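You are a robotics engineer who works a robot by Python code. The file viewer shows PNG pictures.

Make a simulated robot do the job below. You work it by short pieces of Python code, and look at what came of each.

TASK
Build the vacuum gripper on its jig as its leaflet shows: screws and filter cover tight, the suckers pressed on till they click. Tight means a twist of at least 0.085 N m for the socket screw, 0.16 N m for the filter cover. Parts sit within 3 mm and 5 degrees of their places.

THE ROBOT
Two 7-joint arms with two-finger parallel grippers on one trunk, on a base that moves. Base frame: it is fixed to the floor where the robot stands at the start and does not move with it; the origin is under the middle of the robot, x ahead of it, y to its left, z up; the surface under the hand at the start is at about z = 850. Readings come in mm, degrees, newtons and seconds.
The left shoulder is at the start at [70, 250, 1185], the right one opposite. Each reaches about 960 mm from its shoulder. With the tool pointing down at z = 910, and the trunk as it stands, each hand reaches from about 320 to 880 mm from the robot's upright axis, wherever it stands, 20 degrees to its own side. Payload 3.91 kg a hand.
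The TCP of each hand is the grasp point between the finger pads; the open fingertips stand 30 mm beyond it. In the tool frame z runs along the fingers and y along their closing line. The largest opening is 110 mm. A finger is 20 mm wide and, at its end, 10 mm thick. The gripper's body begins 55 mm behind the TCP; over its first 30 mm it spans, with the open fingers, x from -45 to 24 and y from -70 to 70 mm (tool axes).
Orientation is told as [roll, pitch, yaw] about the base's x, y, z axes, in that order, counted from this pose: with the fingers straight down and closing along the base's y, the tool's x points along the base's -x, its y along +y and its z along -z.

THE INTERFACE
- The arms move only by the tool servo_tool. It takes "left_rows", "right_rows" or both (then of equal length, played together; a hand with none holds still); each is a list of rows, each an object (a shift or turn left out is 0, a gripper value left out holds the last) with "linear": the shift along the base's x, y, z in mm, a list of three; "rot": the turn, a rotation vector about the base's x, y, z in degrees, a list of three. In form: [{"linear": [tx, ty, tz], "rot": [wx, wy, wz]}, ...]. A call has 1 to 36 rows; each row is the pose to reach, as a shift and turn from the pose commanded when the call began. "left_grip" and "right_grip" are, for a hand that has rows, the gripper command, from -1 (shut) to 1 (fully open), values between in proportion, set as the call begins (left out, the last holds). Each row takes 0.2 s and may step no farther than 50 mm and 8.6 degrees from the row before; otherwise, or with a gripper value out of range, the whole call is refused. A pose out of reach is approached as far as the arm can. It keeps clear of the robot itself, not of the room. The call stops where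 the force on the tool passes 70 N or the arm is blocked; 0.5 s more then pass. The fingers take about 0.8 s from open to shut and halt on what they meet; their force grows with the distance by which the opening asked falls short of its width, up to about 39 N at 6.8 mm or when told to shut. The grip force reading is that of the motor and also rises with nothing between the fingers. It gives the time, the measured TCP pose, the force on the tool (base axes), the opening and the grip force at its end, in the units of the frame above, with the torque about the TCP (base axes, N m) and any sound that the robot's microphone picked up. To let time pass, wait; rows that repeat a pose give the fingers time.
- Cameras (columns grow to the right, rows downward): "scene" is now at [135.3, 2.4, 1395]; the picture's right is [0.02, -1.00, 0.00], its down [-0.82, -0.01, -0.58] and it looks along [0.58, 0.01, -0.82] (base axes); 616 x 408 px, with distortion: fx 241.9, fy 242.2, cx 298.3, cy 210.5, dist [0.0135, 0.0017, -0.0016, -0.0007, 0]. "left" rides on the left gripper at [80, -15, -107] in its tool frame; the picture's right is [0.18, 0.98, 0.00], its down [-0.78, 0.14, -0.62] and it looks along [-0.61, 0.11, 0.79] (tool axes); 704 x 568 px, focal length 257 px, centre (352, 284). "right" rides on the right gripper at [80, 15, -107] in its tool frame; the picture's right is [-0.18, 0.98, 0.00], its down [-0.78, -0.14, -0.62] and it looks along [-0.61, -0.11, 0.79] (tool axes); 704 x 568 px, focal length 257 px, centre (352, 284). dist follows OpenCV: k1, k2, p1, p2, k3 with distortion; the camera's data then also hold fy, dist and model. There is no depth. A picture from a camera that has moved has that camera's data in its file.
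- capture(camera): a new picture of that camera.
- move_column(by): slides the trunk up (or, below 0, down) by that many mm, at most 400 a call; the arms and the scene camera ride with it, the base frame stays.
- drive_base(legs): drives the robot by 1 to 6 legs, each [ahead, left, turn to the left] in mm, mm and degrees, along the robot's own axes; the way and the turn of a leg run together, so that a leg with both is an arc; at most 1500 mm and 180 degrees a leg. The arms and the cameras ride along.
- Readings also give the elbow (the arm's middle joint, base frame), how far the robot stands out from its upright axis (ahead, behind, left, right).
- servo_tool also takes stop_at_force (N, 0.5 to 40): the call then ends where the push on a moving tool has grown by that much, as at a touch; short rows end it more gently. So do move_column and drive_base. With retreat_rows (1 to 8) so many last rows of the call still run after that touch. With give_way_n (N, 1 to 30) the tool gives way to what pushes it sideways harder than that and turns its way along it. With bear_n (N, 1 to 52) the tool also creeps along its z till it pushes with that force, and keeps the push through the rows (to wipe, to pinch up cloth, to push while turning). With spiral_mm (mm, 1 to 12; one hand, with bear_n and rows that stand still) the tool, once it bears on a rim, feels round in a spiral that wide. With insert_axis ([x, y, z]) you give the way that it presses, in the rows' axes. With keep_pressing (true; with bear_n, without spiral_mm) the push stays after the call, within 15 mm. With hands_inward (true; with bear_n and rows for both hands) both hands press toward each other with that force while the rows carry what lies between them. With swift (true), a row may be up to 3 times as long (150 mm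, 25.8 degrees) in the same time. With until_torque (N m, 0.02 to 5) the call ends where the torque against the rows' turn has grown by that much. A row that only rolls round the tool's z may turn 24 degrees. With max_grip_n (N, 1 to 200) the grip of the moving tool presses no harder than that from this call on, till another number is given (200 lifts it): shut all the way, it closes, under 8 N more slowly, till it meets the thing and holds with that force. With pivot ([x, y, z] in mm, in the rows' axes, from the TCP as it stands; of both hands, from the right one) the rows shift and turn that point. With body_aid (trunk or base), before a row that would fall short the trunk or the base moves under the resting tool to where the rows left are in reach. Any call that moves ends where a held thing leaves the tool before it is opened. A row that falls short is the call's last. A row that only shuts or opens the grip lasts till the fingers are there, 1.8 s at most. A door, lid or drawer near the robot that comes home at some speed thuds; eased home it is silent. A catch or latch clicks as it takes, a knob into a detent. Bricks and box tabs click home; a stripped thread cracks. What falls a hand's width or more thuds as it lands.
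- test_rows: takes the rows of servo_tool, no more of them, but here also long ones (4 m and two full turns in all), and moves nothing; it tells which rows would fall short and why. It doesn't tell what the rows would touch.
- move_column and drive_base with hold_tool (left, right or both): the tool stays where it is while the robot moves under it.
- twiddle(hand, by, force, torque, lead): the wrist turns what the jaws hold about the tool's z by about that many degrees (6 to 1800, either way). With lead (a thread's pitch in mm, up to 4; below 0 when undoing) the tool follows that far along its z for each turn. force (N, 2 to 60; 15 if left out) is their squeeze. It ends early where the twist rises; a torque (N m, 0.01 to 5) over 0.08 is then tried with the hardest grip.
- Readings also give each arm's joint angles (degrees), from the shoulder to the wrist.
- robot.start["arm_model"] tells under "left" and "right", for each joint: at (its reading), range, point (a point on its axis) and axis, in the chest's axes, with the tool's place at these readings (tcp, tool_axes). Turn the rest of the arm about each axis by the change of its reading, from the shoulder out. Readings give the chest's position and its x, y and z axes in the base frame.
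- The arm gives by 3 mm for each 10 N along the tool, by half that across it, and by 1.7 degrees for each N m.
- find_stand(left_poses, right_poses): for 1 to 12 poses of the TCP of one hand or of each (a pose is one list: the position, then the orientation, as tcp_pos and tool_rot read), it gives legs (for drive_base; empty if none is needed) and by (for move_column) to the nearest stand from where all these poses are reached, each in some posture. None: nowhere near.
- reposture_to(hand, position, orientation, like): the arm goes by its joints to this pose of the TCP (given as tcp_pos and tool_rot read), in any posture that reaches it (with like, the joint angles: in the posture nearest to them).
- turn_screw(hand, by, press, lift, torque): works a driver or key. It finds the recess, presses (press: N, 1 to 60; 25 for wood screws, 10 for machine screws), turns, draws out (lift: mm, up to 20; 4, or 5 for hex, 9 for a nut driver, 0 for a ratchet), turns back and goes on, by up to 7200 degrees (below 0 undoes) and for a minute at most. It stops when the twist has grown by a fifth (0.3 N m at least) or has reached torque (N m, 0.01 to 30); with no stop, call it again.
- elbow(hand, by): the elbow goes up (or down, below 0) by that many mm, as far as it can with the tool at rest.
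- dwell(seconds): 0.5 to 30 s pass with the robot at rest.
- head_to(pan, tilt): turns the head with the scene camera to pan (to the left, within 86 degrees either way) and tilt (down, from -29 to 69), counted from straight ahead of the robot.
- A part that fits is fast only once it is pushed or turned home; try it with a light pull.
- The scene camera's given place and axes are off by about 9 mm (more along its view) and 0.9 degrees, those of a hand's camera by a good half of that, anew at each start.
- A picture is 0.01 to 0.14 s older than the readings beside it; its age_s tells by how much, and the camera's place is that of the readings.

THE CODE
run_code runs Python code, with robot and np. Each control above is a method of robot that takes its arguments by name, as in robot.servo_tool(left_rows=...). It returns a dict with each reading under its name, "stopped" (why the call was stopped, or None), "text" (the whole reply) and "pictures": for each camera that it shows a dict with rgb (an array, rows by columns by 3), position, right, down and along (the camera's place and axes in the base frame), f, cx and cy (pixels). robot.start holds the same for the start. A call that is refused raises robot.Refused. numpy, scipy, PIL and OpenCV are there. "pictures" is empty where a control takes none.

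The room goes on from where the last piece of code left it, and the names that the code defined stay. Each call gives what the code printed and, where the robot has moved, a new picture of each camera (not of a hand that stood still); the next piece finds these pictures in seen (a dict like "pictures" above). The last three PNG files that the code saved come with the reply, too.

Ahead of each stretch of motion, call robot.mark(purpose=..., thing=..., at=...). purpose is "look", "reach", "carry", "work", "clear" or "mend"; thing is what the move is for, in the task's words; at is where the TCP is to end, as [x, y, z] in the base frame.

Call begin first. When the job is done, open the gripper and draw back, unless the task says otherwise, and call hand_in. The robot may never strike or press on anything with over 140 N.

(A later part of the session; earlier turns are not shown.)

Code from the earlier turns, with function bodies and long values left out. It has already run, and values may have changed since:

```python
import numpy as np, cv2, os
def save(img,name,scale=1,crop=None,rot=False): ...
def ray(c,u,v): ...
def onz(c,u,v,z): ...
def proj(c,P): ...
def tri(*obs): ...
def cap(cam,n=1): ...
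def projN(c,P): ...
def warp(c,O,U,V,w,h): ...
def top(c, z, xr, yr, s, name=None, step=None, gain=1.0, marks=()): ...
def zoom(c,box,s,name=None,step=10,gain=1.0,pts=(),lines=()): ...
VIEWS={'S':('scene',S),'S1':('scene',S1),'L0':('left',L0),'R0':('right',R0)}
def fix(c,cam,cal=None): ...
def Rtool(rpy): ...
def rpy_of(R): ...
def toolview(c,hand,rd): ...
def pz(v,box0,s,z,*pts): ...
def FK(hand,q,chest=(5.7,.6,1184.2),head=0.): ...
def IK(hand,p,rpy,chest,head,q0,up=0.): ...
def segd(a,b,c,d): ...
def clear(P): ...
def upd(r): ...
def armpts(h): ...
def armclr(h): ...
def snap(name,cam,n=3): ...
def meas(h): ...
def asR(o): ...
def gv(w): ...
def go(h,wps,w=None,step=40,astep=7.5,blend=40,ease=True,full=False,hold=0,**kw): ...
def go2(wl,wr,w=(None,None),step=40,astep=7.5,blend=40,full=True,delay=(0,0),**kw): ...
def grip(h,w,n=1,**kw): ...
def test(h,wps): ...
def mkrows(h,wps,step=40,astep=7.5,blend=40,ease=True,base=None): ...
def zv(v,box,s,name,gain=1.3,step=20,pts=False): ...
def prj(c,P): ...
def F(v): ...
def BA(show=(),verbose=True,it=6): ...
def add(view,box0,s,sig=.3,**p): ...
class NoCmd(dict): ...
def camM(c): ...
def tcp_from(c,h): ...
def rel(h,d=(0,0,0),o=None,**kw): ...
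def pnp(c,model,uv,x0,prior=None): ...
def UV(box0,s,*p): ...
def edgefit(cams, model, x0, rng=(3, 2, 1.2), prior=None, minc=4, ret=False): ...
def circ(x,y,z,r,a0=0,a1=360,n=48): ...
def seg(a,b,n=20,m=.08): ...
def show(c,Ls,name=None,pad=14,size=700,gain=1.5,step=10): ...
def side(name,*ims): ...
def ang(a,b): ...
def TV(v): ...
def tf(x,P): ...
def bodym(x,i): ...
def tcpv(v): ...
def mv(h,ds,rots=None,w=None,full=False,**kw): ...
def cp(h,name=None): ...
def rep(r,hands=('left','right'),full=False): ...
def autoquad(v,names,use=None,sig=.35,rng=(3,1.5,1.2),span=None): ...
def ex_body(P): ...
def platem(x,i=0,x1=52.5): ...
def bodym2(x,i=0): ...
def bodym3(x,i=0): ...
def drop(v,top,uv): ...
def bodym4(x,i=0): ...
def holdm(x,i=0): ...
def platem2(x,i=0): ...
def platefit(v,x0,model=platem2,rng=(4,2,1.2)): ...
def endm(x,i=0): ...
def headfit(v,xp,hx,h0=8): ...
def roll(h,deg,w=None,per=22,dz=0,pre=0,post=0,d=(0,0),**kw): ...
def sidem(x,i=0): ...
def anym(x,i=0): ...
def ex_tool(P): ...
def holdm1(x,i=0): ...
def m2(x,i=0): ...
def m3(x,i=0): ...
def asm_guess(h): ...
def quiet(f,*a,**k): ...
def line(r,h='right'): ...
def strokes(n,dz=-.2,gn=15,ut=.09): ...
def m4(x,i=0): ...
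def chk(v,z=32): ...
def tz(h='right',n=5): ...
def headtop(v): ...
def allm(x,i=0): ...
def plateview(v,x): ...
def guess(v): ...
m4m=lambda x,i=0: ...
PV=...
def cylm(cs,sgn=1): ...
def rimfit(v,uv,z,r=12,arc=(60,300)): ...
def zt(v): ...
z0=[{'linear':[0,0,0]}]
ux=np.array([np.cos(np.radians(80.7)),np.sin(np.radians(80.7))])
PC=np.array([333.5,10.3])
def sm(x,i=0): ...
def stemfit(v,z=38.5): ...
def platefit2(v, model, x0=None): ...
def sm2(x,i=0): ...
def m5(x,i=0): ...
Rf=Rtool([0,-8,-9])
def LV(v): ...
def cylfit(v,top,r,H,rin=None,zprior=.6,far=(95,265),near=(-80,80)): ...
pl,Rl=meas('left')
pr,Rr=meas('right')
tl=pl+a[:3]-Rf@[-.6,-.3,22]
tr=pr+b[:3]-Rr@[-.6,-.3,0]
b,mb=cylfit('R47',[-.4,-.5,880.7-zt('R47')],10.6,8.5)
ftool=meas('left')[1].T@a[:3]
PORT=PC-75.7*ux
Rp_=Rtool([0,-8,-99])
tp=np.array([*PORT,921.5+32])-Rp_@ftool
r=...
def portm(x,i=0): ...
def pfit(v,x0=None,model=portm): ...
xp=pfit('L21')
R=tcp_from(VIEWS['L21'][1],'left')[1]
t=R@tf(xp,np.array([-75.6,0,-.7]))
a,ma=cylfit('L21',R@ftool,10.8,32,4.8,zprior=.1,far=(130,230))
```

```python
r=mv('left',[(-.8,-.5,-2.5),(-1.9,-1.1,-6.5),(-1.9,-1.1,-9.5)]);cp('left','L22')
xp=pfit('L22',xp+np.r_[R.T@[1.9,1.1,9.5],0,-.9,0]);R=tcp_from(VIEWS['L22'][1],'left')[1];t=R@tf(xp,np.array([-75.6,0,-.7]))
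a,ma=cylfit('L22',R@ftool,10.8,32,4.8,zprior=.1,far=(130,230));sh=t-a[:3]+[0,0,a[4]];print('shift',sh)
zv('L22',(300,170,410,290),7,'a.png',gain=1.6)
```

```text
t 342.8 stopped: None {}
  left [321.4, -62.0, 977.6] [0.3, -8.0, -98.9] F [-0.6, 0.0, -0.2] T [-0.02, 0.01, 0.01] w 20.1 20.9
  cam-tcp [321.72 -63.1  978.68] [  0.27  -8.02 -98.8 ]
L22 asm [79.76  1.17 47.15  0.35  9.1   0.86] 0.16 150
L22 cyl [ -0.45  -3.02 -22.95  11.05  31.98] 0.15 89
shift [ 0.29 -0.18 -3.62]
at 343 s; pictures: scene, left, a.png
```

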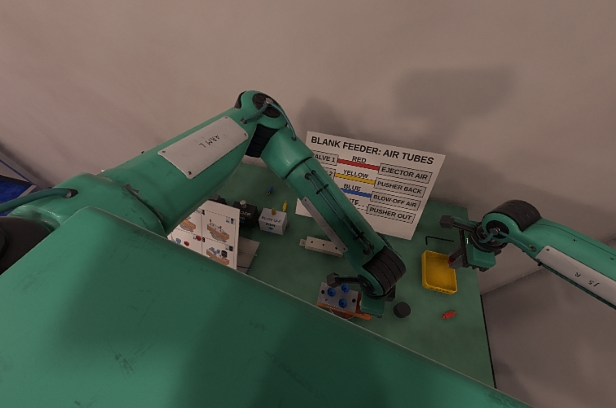

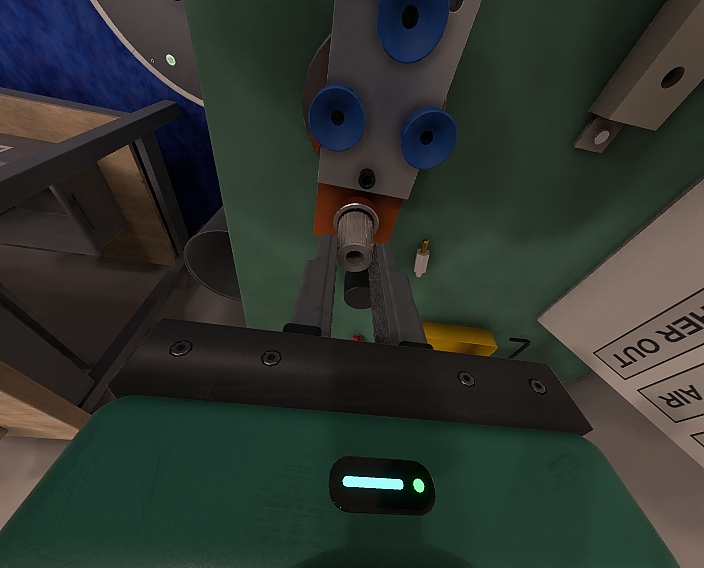

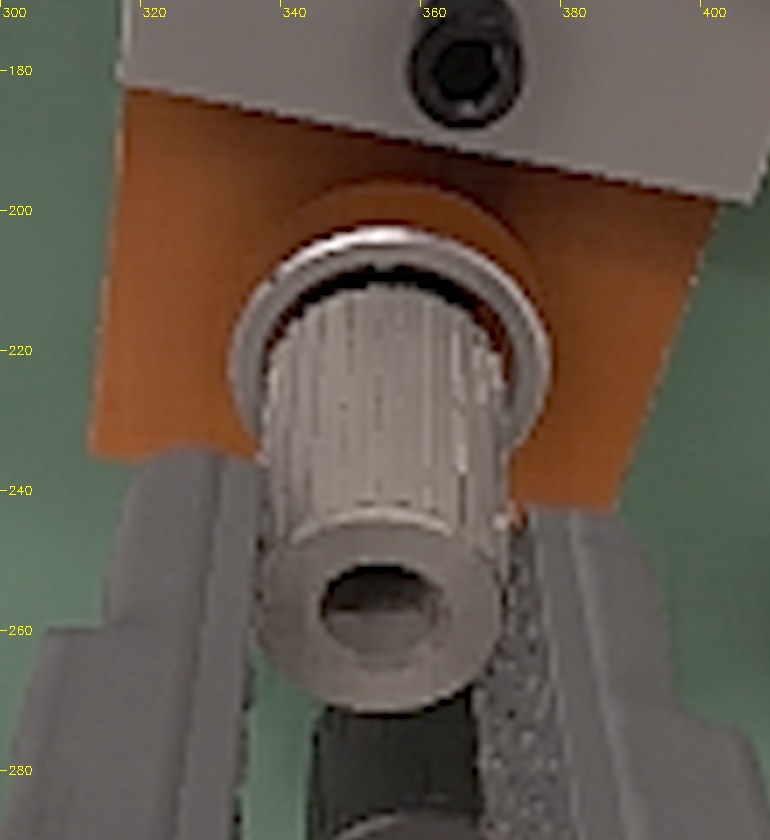

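```python
r=mv('left',[(.25,-.15,-z) for z in [1.5,3,4.5,6,8,11,14,17,20,22,24,25.5,27,28.5,30,31.5]],stop_at_force=6);cp('left','L23')
xp=pfit('L23',xp+np.r_[R.T@[0,0,978.1-zt('L23')],0,-.9,0]);R=tcp_from(VIEWS['L23'][1],'left')[1];t=R@tf(xp,np.array([-75.6,0,-.7]));print('port',t,'filter top over the rim',a[2]-t[2])
zv('L23',(300,170,410,290),7,'a.png',gain=1.6)
```

```text
t 346.2 stopped: stopped in row 15 (left hand): the force on the tool changed by as much as was asked; the commanded pose now lies on the row's line, as far along as the tool got {}
  left [321.6, -64.4, 954.5] [0.2, -7.9, -98.8] F [0.4, 0.0, 0.3] T [0.01, -0.02, -0.01] w 20.1 20.9
  cam-tcp [322.89 -62.24 955.22] [  0.16  -8.12 -98.79]
L23 asm [76.02 -0.03 23.69  0.34  8.9   0.64] 0.17 141
port [ -1.32  -3.52 -34.52] filter top over the rim 11.564522230900984
at 346 s; pictures: scene, left, a.png
```

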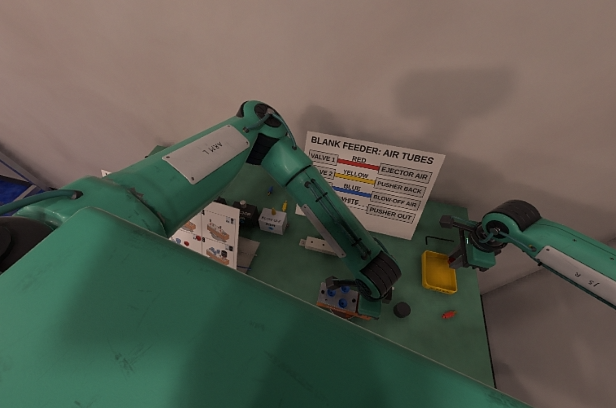

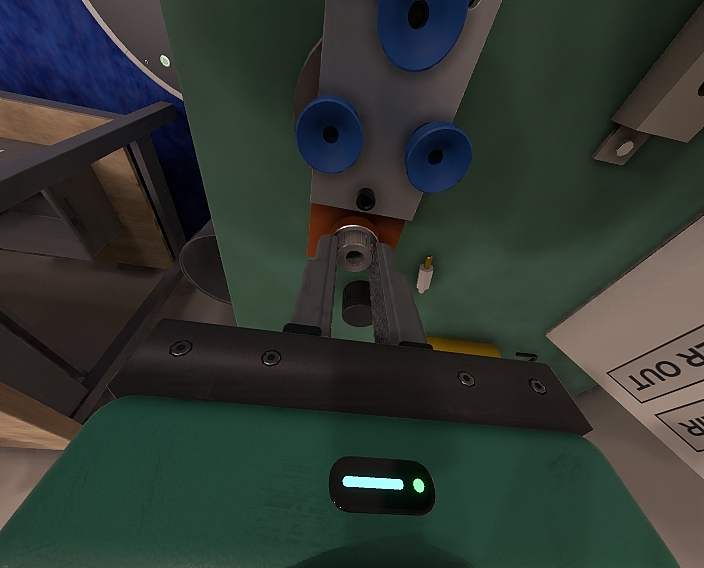

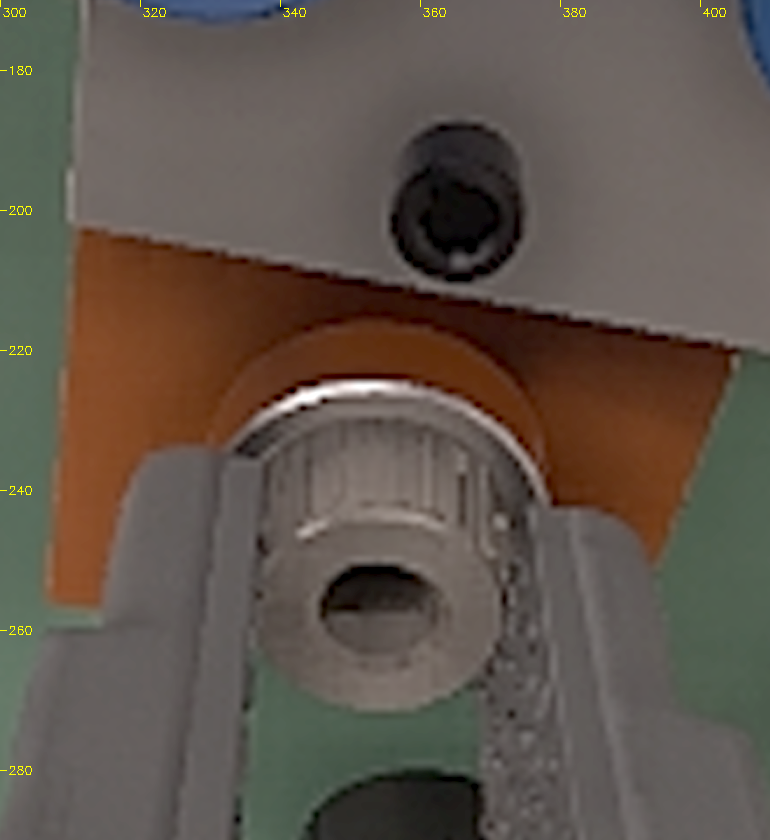

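```python
robot.mark(purpose="work",thing="filter",at=[322,-63,954])
r=mv('left',[(0,0,-2),(0,0,-4.3),(0,0,-4.3),(0,0,-4.3)]);cp('left','L24')
xp=pfit('L24',xp+np.r_[0,0,0,0,-.8,0]);R=tcp_from(VIEWS['L24'][1],'left')[1];t=R@tf(xp,np.array([-75.6,0,-.7]));print('port',t)
for v in('L23','L24'):print(edgefit([LV(v)],lambda x,i:[circ(x[0],x[1],-22.95,4.8),circ(x[0],x[1],-22.95,11,210,310,20)],[-.5,-3],rng=(2,1.2)))
for v,ar in(('R18',(-45,45)),('L14',(110,200))): print(v,edgefit([PV[v]],lambda x,i:[circ(-75.6,0,x[0],11.25,*ar,20)],[21],rng=(2,1.2),minc=1))
```

```text
t 347.1 stopped: None {'left_mean force': [1.53, 1.96, 10.53]}
  left [321.2, -64.2, 954.4] [0.3, -8.1, -98.9] F [1.9, 1.2, 11.5] T [0.07, -0.05, -0.01] w 20.1 20.6
  cam-tcp [322.52 -62.03 955.11] [  0.26  -8.16 -98.82]
L24 asm [76.14  0.42 22.67  0.35  9.05  0.69] 0.17 138
port [ -0.85  -3.36 -33.72]
(array([-0.59, -3.07]), 0.2, 68)
(array([-0.53, -3.11]), 0.21, 68)
R18 (array([21.68]), 0.17, 20)
L14 (array([22.19]), 0.1, 20)
at 347 s; pictures: scene
```

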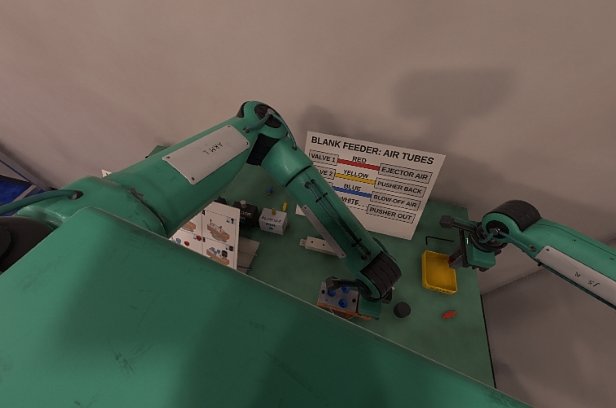

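```python
robot.mark(purpose="clear",thing="filter",at=[450,130,1045])
r=mv('left',[(0,0,2.5),(0,0,4),(0,0,4)],w=38)
robot.mark(purpose="carry",thing="red plug",at=[*PORT,964])
r=go2([([322,-63,1020],None),([450,130,1045],[0,-15,-120])],[([PORT[0]+.3,PORT[1]+.5,1010],-99),([PORT[0]+.3,PORT[1]+.5,986],None)],step=30,blend=22,delay=(0,6))
cp('left','L25');cp('right','R50')
side('a.png',zv('R50',(300,160,420,290),7,None,gain=1.6),zv('L25',(300,190,420,320),7,None,gain=1.6))
```

```text
t 347.9 stopped: None {}
  left [321.7, -62.5, 953.9] [0.3, -8.0, -98.9] F [0.3, 0.4, 0.2] T [0.0, -0.03, -0.02] w 38.2 0.1
t 352.7 stopped: None {}
  left [450.3, 130.1, 1044.7] [0.2, -15.5, -119.9] F [0.7, 0.0, 0.5] T [0.02, 0.03, -0.01] w 38.2 0.0
    q [93.8, 41.3, -126.0, 124.8, 76.8, -46.4, -18.0] elbow [533.6, 490.9, 1414.7] clr 157 [160.0, -190.0]
  right [320.8, -64.4, 986.9] [-0.1, -0.1, -99.1] F [0.6, 0.0, 0.8] T [0.03, -0.01, 0.04] w 20.7 21.5
    q [54.8, 34.7, -94.7, 125.7, -128.0, 87.6, -5.5] elbow [208.3, -421.0, 1206.7] clr 383 [210.0, -200.0]
  cam-tcp [ 450.97  130.08 1045.73] [  -0.01  -15.48 -119.82]
  cam-tcp [320.8  -63.01 987.32] [ -0.13  -0.06 -99.08]
at 353 s; pictures: scene, right, left, a.png
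```

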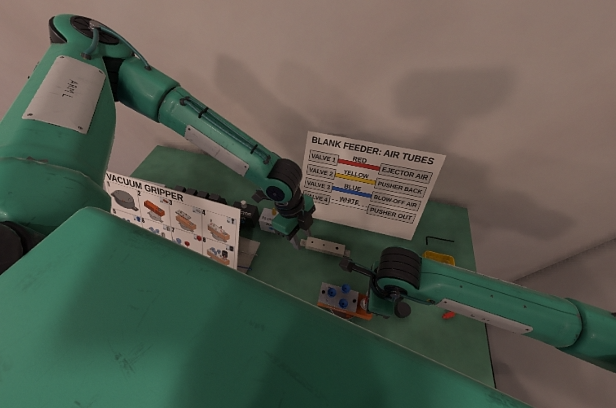

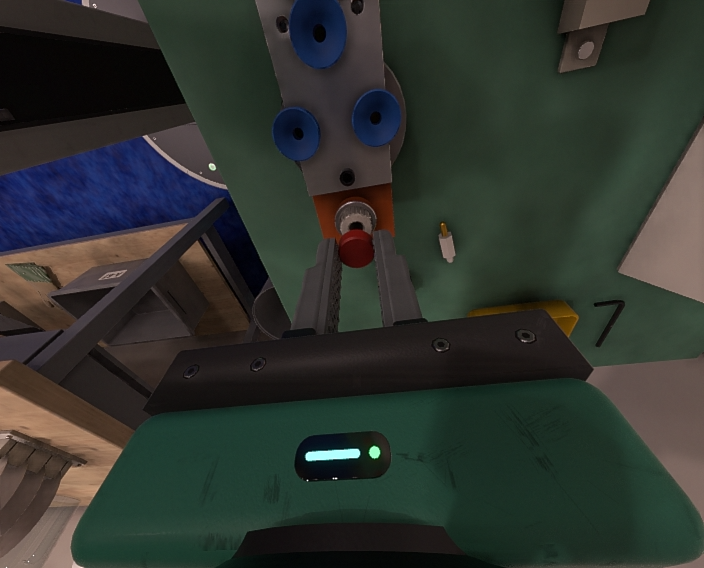

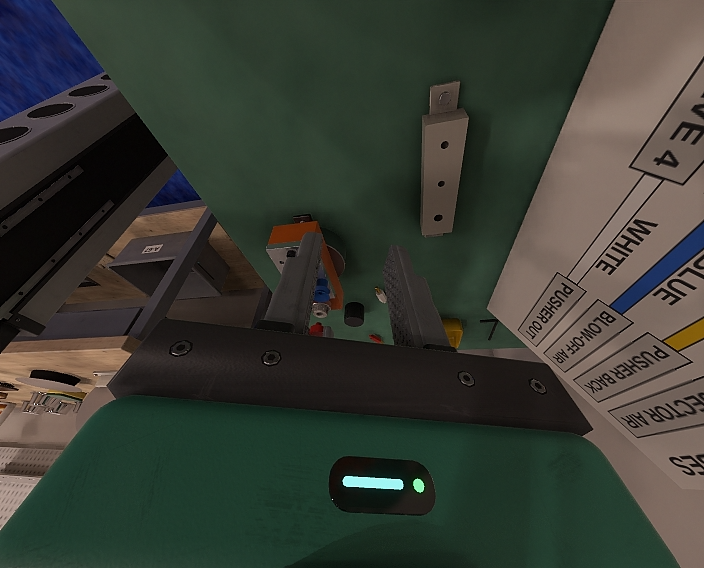

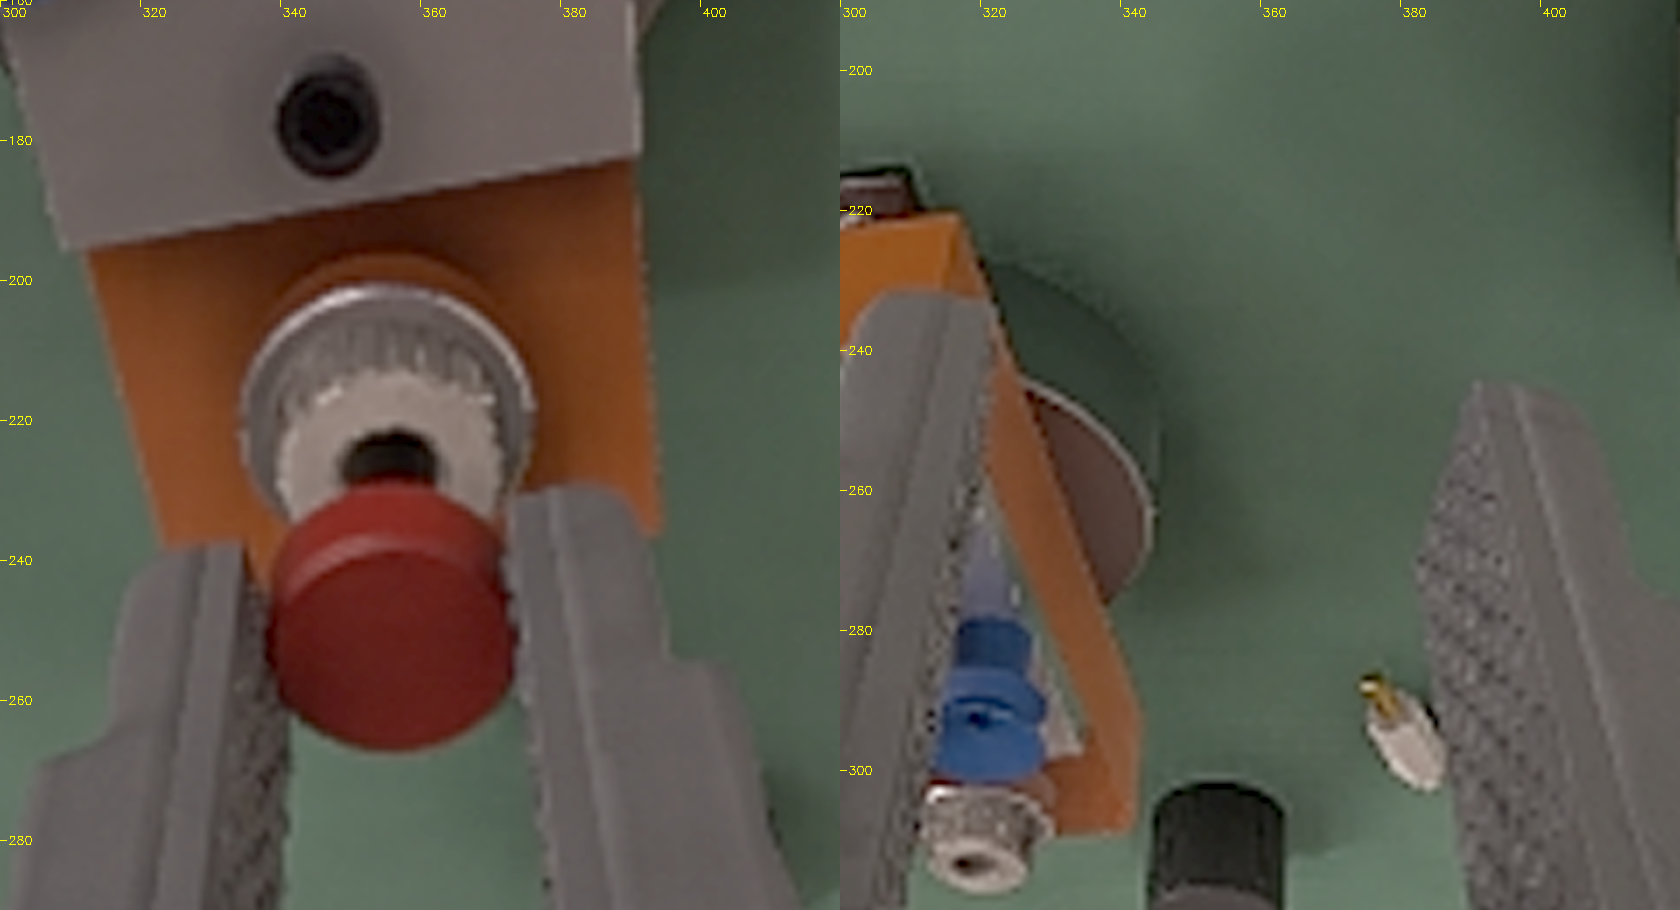

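```python
def portm2(x,i=0): L=portm(x);return L[:5]+[L[7]]
xp=pfit('R50',model=portm2);R=tcp_from(VIEWS['R50'][1],'right')[1]
pv=plateview('R50',xp);xf2=edgefit([pv],lambda x,i:[circ(-75.6+x[1],x[2],x[0],4.8,-90,90,20),circ(-75.6+x[1],x[2],x[0],10.8,-90,90,30)],[-11,0,0],rng=(2,1.2),prior=[3,.1,1]);print('filter top',xf2)
t=R@tf(xp,np.array([-75.6,xf2[0][2],xf2[0][0]]))
b,mb=cylfit('R50',[-.4,-.5,-24.1],10.75,8.6,zprior=.1,far=(125,235),near=(-65,65));sh=t-b[:3]+[0,0,b[4]];print('shift',sh)
zv('L25',(295,295,345,345),14,'a.png',gain=1.6)
```

```text
R50 asm [75.06  0.3  67.33 -0.13  0.08  0.54] 0.15 119
filter top (array([-10.82,   0.04,   0.16]), 0.26, 53)
R50 cyl [ -0.4   -0.53 -24.1   10.87   8.52] 0.1 65
shift [ -0.11  -0.01 -24.  ]
at 353 s; pictures: a.png
```

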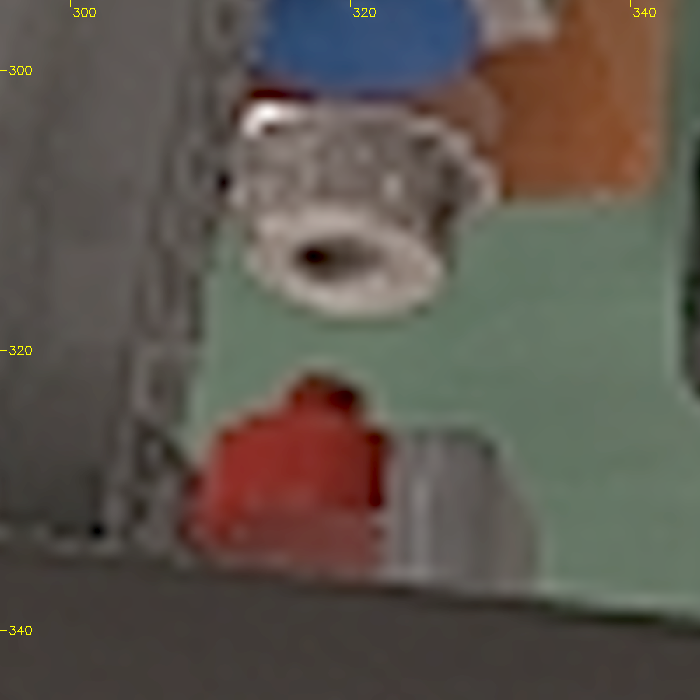

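```python
r=mv('right',[(-.1,0,-z) for z in [3,7,11,13.5,15.5,17.5,19.5,21.5,23,24.5,26,27.5,29,30.5]],stop_at_force=11);cp('right','R51');snap('L26','left')
xp=pfit('R51',xp+[0,0,zt('R51')-987.1,0,0,0],model=portm2)
b,mb=cylfit('R51',[-.4,-.5,-24.1],10.75,8.6,zprior=.1,far=(125,235),near=(-65,65));print('gap',xp[2]-10.8-24.1-8.5)
side('a.png',zv('R51',(305,190,405,290),7,None,gain=1.6),zv('L26',(295,285,345,335),14,None,gain=1.6))
# the cover
vs=['R49','L14','L16','R41','R17','R4'];cs=[F(v) for v in vs]
def cm(x,i):
    d=cs[i]['position'];a=np.degrees(np.arctan2(d[1]-x[1],d[0]-x[0]));return [circ(x[0],x[1],x[2],x[3],a+100,a+260,30),circ(x[0],x[1],850.7,x[3],a-75,a+75,30)]
xc,e,n=edgefit(cs,cm,[328,-179,886,19],rng=(5,2.5,1.5),minc=2);print('cover',xc,e,n)
side('b.png',*[show(cs[i],cm(xc,i),size=600,gain=2) for i in(0,2,5)])
```

```text
t 355.7 stopped: stopped in row 13 (right hand): the force on the tool changed by as much as was asked; the commanded pose now lies on the row's line, as far along as the tool got {}
  right [321.3, -65.2, 964.0] [-0.1, -0.2, -99.1] F [-0.1, -0.6, 0.1] T [-0.03, 0.0, 0.04] w 20.7 21.7
  cam-tcp [320.43 -64.69 964.74] [ -0.24  -0.05 -99.21]
R51 asm [75.07  0.19 44.54 -0.12  0.1   0.65] 0.17 115
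R51 cyl [ -0.46  -0.56 -24.1   10.81   8.22] 0.11 65
gap 1.144876345973735
cover [ 330.77 -181.45  884.81   18.61] 0.41 319
box0 (90, 33) s 5
box0 (33, 105) s 4
box0 (-30, 68) s 3
at 356 s; pictures: scene, right, a.png, b.png
```

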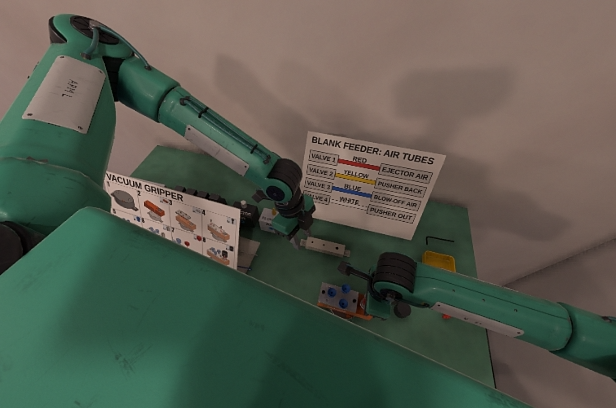

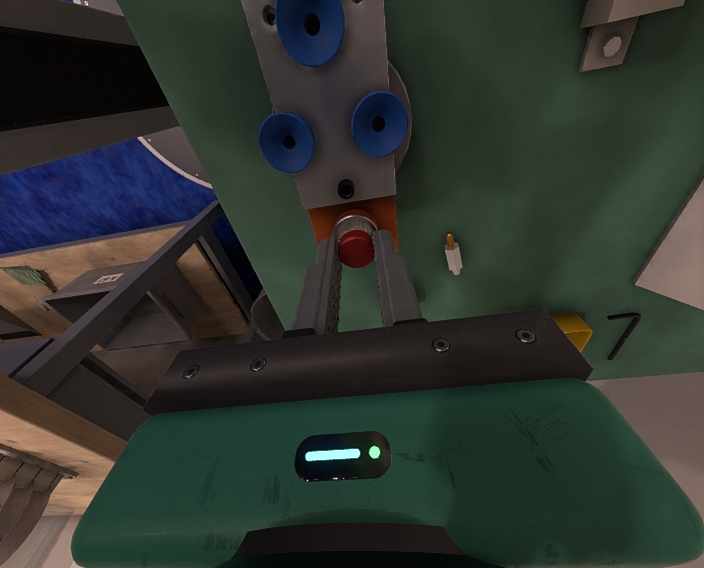

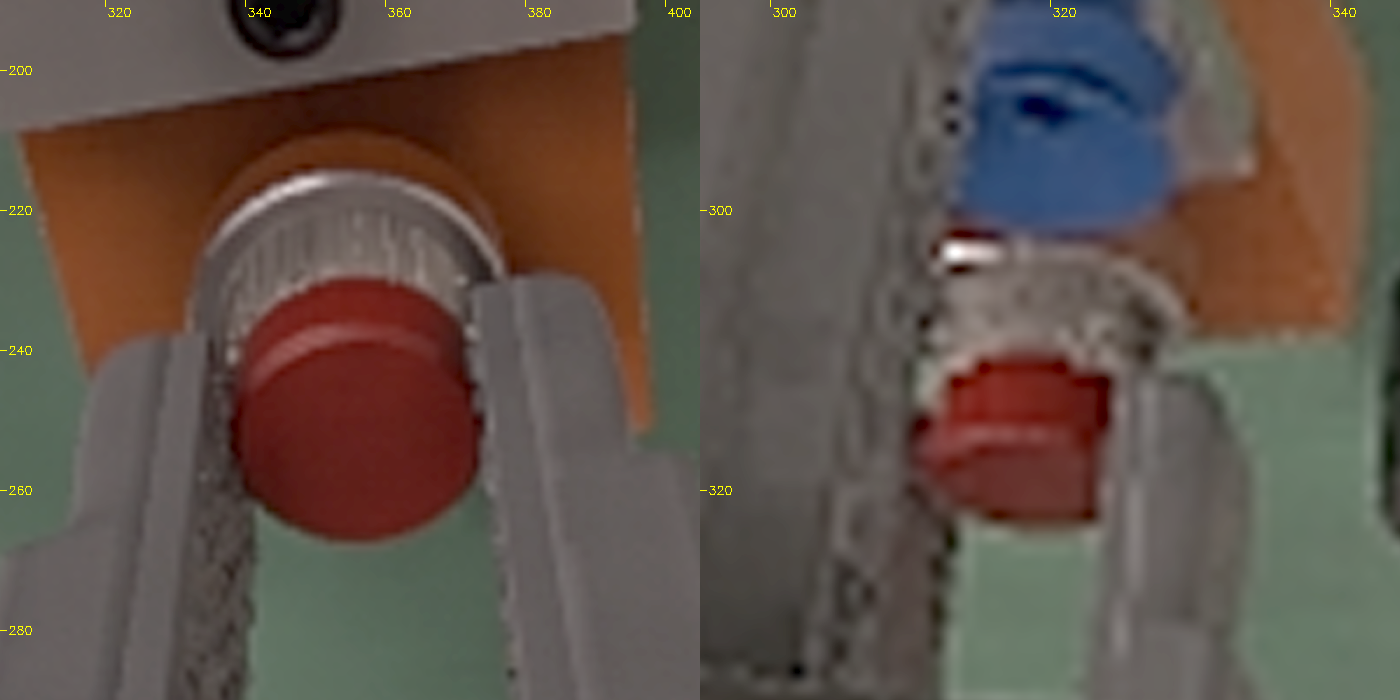

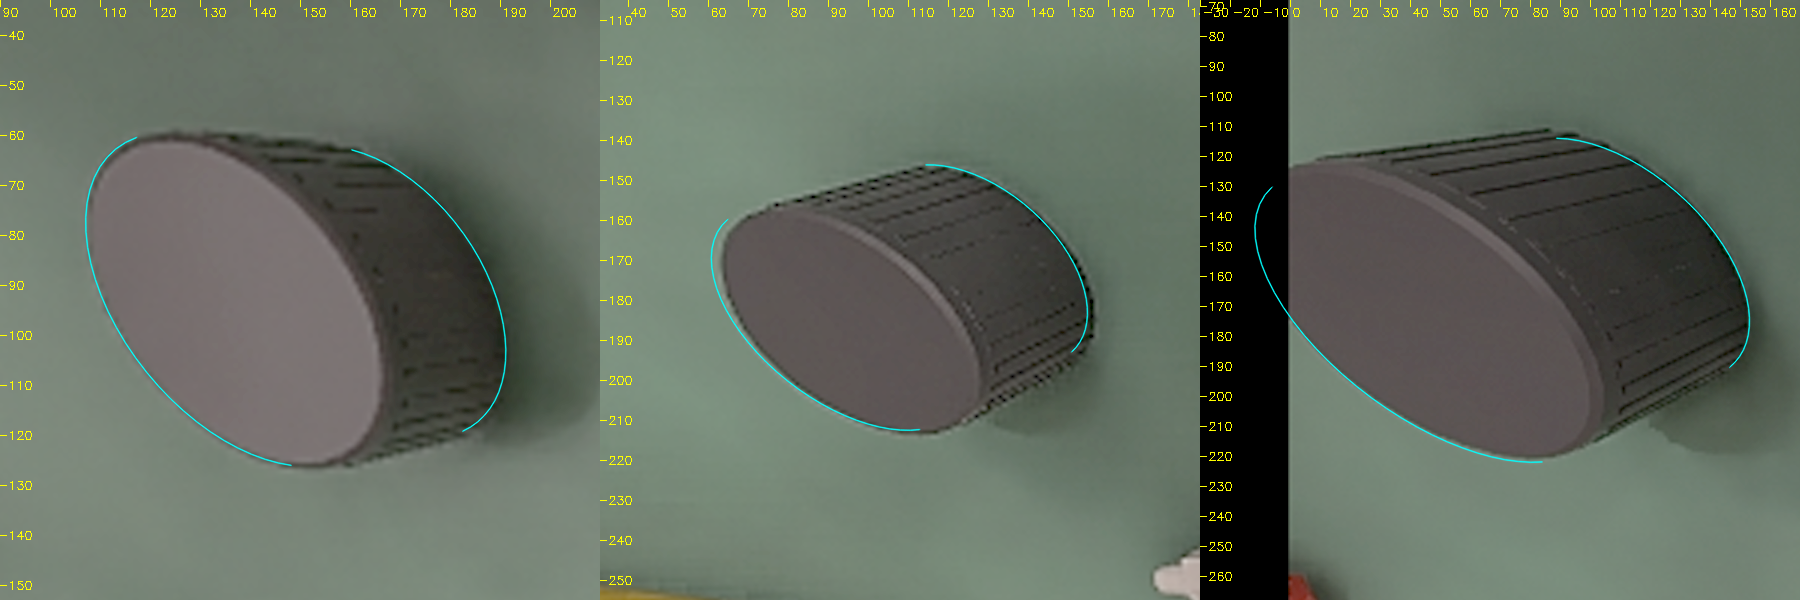

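```python
robot.mark(purpose="clear",thing="red plug",at=[321,-65,1000])
r=grip('right',56)
robot.mark(purpose="reach",thing="filter cover",at=[330.8,-181.4,901])
r=go('right',[([321,-65,1000],None),([326,-125,995],-45)],step=25,blend=16);cp('right','R52');snap('L27','left')
r=go('right',[([330.8,-181.4,975],10),([330.8,-181.4,930],20)],step=25,blend=25,full=True);cp('right','R53')
b,mb=cylfit('R53',[0,0,884.8-zt('R53')],18.8,34);
side('a.png',show(LV('R53'),mb,gain=2),zv('L27',(295,285,345,335),14,None,gain=1.6))
```

```text
t 356.3 stopped: None {'right_mean force': [-0.13, 0.09, -0.15]}
  right [321.8, -66.5, 962.8] [-0.2, -0.2, -99.1] F [0.3, 0.4, -0.2] T [0.02, -0.02, -0.01] w 55.7 0.0
t 358.8 stopped: None {}
  right [325.2, -123.5, 996.6] [0.0, 0.2, -45.1] F [0.2, 0.3, 0.0] T [0.01, -0.02, -0.02] w 55.7 0.0
  cam-tcp [ 325.37 -122.28  996.3 ] [  0.05   0.28 -45.16]
t 361.4 stopped: None {}
  right [330.8, -179.2, 929.5] [0.4, 0.1, 20.3] F [-1.2, 0.6, 0.8] T [-0.03, -0.01, -0.01] w 55.7 0.1
    q [70.1, 45.7, -116.6, 118.5, -124.9, 63.2, -133.2] elbow [186.7, -475.8, 1296.4] clr 353 [360.0, -50.0]
  cam-tcp [ 332.35 -180.84  930.36] [ 0.36  0.11 20.16]
R53 cyl [ -0.39  -0.34 -45.12  19.15  30.68] 0.21 65
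box0 (306, 174) s 7
at 361 s; pictures: scene, right, a.png
```

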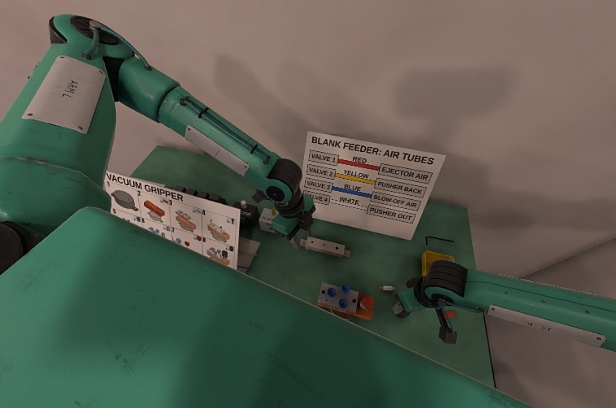

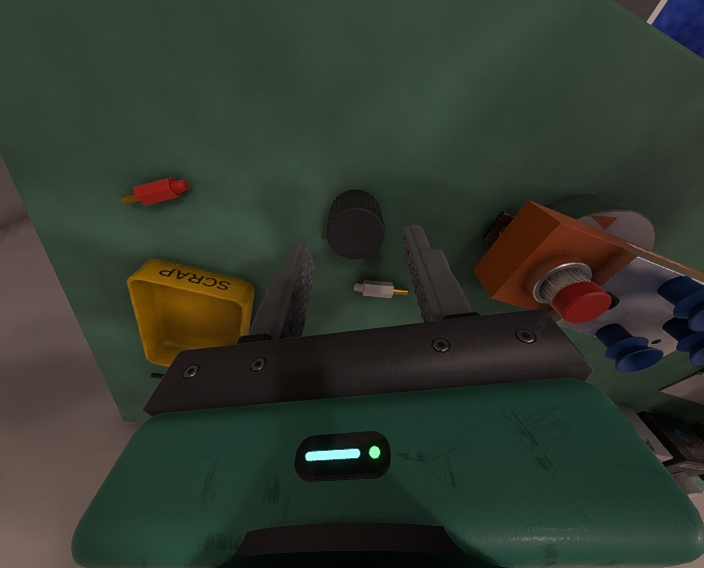

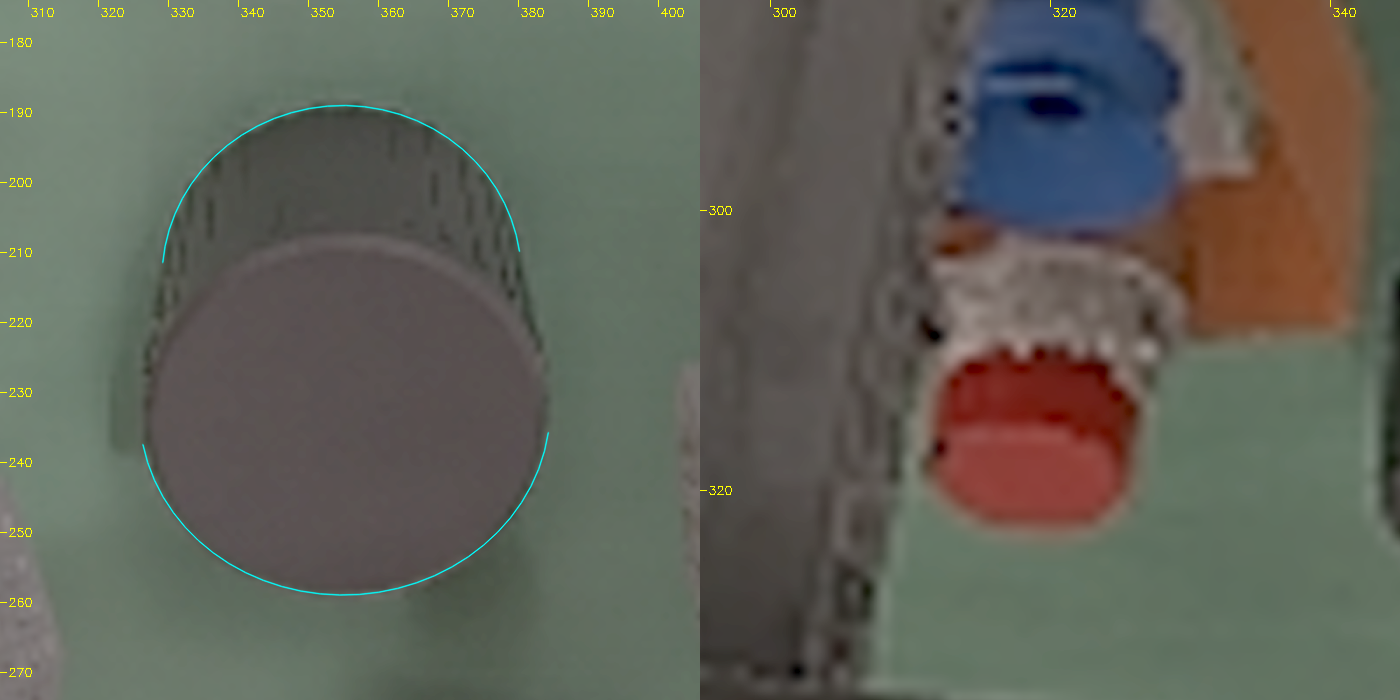

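```python
def coverfit(v,zb):
    c=LV(v);a=np.degrees(np.arctan2(c['position'][1],c['position'][0]))
    m=lambda x,i=0:[circ(x[0],x[1],zb+x[3],x[2],a+125,a+235,30),circ(x[0],x[1],zb,x[2],a-70,a+70,40)]
    x,e,n=edgefit([c],m,[0,0,19.3,30.7],rng=(3,1.5,1.2),prior=[5,5,.4,1],minc=2);print(v,'cover',x,e,n);return x,m(x)
b,mb=coverfit('R53',850.7-zt('R53'));pr,Rr=meas('right');tr=pr+[b[0],b[1],899.5-zt('R53')]-Rr@[-.7,-.25,0]
r=go('right',[(tr,20)],step=13);cp('right','R54');b,mb=coverfit('R54',850.7-zt('R54'));print(Rr@[-.7,-.25,0])
assert np.hypot(*b[:2])<3
r=grip('right',0,max_grip_n=200);cp('right','R55');ZB=850.7-(zt('R54')+zt('R55'))/2;b,mb=coverfit('R55',ZB)
assert 34<r['right_grip_width']<41
robot.mark(purpose="carry",thing="filter cover",at=[*PORT,966])
q=PORT-b[:2]+[0,-.4]
r=go('right',[([331,-181,1025],None),([*q,1025],20),([*q,947-ZB],None)],step=28,blend=20,full=True);cp('right','R56');snap('L28','left')
side('a.png',zv('R56',(290,130,530,330),4,None,gain=1.8),zv('L28',(295,285,345,335),16,None,gain=1.6))
```

```text
R53 cover [ 1.18 -0.02 19.59 31.05] 0.21 74
t 362.7 stopped: None {}
  right [330.7, -181.5, 898.5] [-0.2, -0.2, 19.9] F [-0.3, 0.6, 0.0] T [0.01, -0.01, 0.04] w 55.7 0.0
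  cam-tcp [ 330.75 -182.34  899.29] [-0.26 -0.23 19.65]
R54 cover [ 0.59  0.24 19.33 31.86] 0.19 74
[ 0.74  0.01 -0.  ]
t 363.7 stopped: None {'right_mean force': [-0.01, 0.08, -0.11]}
  right [330.3, -181.6, 898.8] [-0.1, -0.1, 19.9] F [-0.9, -0.3, 0.8] T [0.0, 0.04, 0.02] w 36.9 38.6
  cam-tcp [ 331.03 -181.49  899.8 ] [-0.16 -0.04 19.78]
R55 cover [ 1.08  0.12 19.43 31.8 ] 0.19 74
t 366.5 stopped: None {}
  right [322.0, -65.8, 994.6] [-0.1, -0.1, 19.9] F [-0.1, 0.8, -0.2] T [-0.01, 0.0, 0.02] w 36.9 39.2
    q [72.5, 31.4, -112.6, 126.7, -122.3, 75.2, -114.7] elbow [268.6, -415.5, 1290.6] clr 386 [320.0, -80.0]
  cam-tcp [321.24 -65.23 994.58] [-0.06 -0.12 19.6 ]
at 367 s; pictures: scene, right, a.png
```

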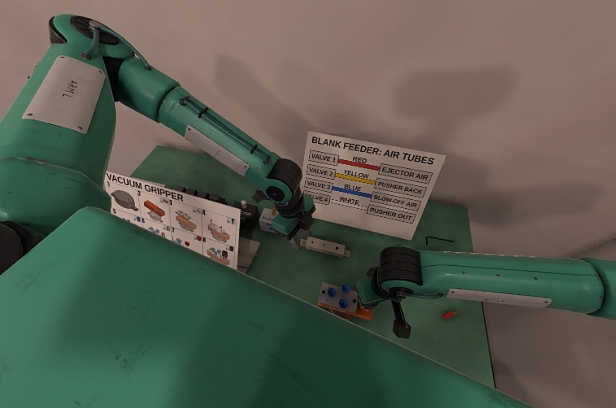

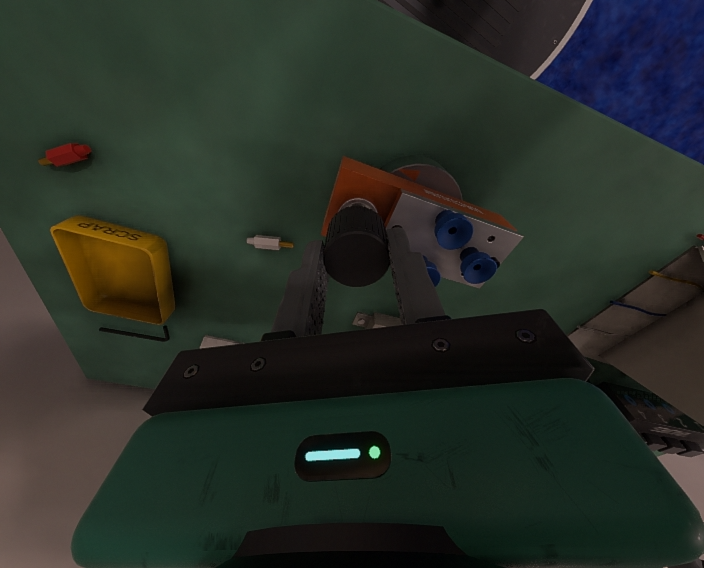

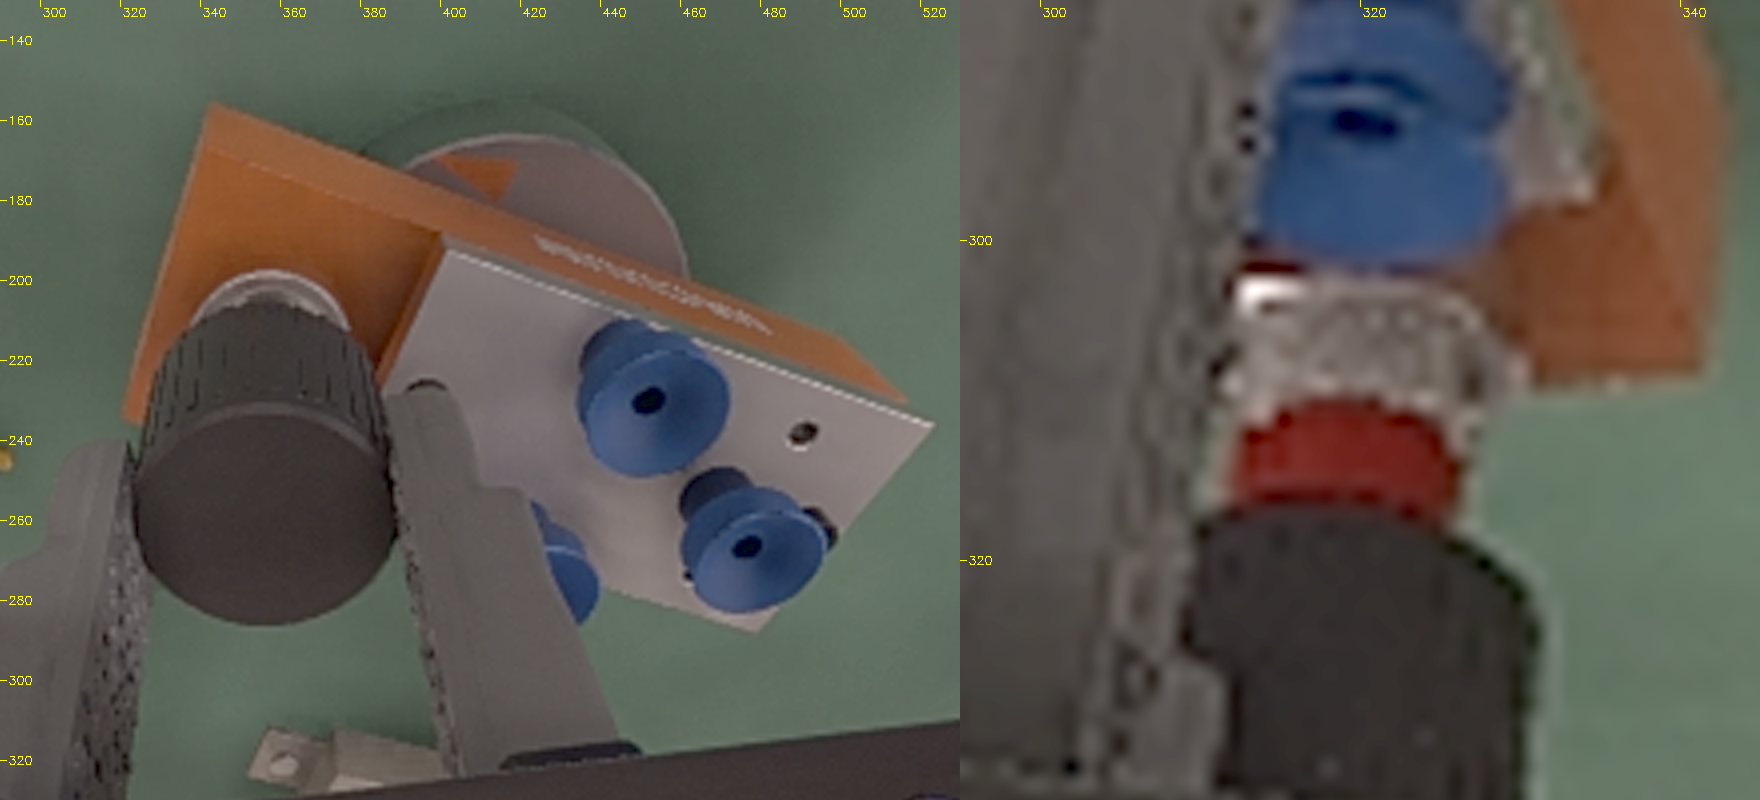

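```python
def cvm(x,i=0): return [tf(x,L) for L in [seg([-97.5,-28,40],[52.5,-28,40],40),seg([-97.5,-28,8],[-97.5,22,8],24),seg([-52.5,-28,0],[-52.5,-2,0],16),seg([52.5,-28,0],[52.5,-2,0],14),seg([52.5,14,0],[52.5,28,0],8),seg([-52.5,-28,8],[52.5,-28,8],24),circ(29.5,-18,0,2.8,n=16),seg([20,28,0],[52.5,28,0],12),seg([-97.5,-28,8],[-54,-28,8],14)]]
def covshift(v,x0=None):
    xp=platefit2(v,cvm,x0);R=tcp_from(VIEWS[v][1],'right')[1];t=R@tf(xp,np.array([-75.6,0,-.7]));b,_=coverfit(v,ZB);sh=t-[b[0],b[1],ZB];print('shift',sh);return xp,sh
xp,sh=covshift('R56')
im0=show(TV('R56'),cvm(xp)+[tf(xp,circ(-75.6,0,-.7,15))],size=900,gain=1.7,step=20,pad=5)
assert np.hypot(*sh[:2])<3
r=mv('right',[(sh[0]*.5,sh[1]*.5,-2)]+[(sh[0],sh[1],-z) for z in(6,12,18,22)]);cp('right','R57')
xp,sh=covshift('R57')
side('a.png',im0,show(TV('R57'),cvm(xp)+[tf(xp,circ(-75.6,0,-.7,15))],size=900,gain=1.7,step=20,pad=5))
```

```text
R56 plate [-37.76  66.74  73.52   0.35  -0.39 119.2 ] (0.13, 173) guess [-36.55  67.51  73.28   0.13  -0.   118.9 ]
R56 cover [ 0.82  0.17 19.23 32.36] 0.17 73
shift [ -0.07   0.81 -23.83]
box0 (310, 112) s 4
t 367.8 stopped: None {}
  right [321.4, -65.3, 974.3] [-0.1, -0.1, 19.8] F [0.3, -0.3, 0.2] T [0.01, 0.0, 0.02] w 36.9 39.0
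  cam-tcp [321.91 -63.51 975.66] [-0.1  -0.17 19.78]
R57 plate [-37.26  65.72  53.21   0.4   -0.07 119.14] (0.12, 167) guess [-35.54  66.01  54.35   0.19   0.   119.08]
R57 cover [ 1.06  0.24 19.32 31.9 ] 0.17 74
shift [-0.35 -0.41 -3.95]
box0 (277, 85) s 3
at 368 s; pictures: scene, right, a.png
```

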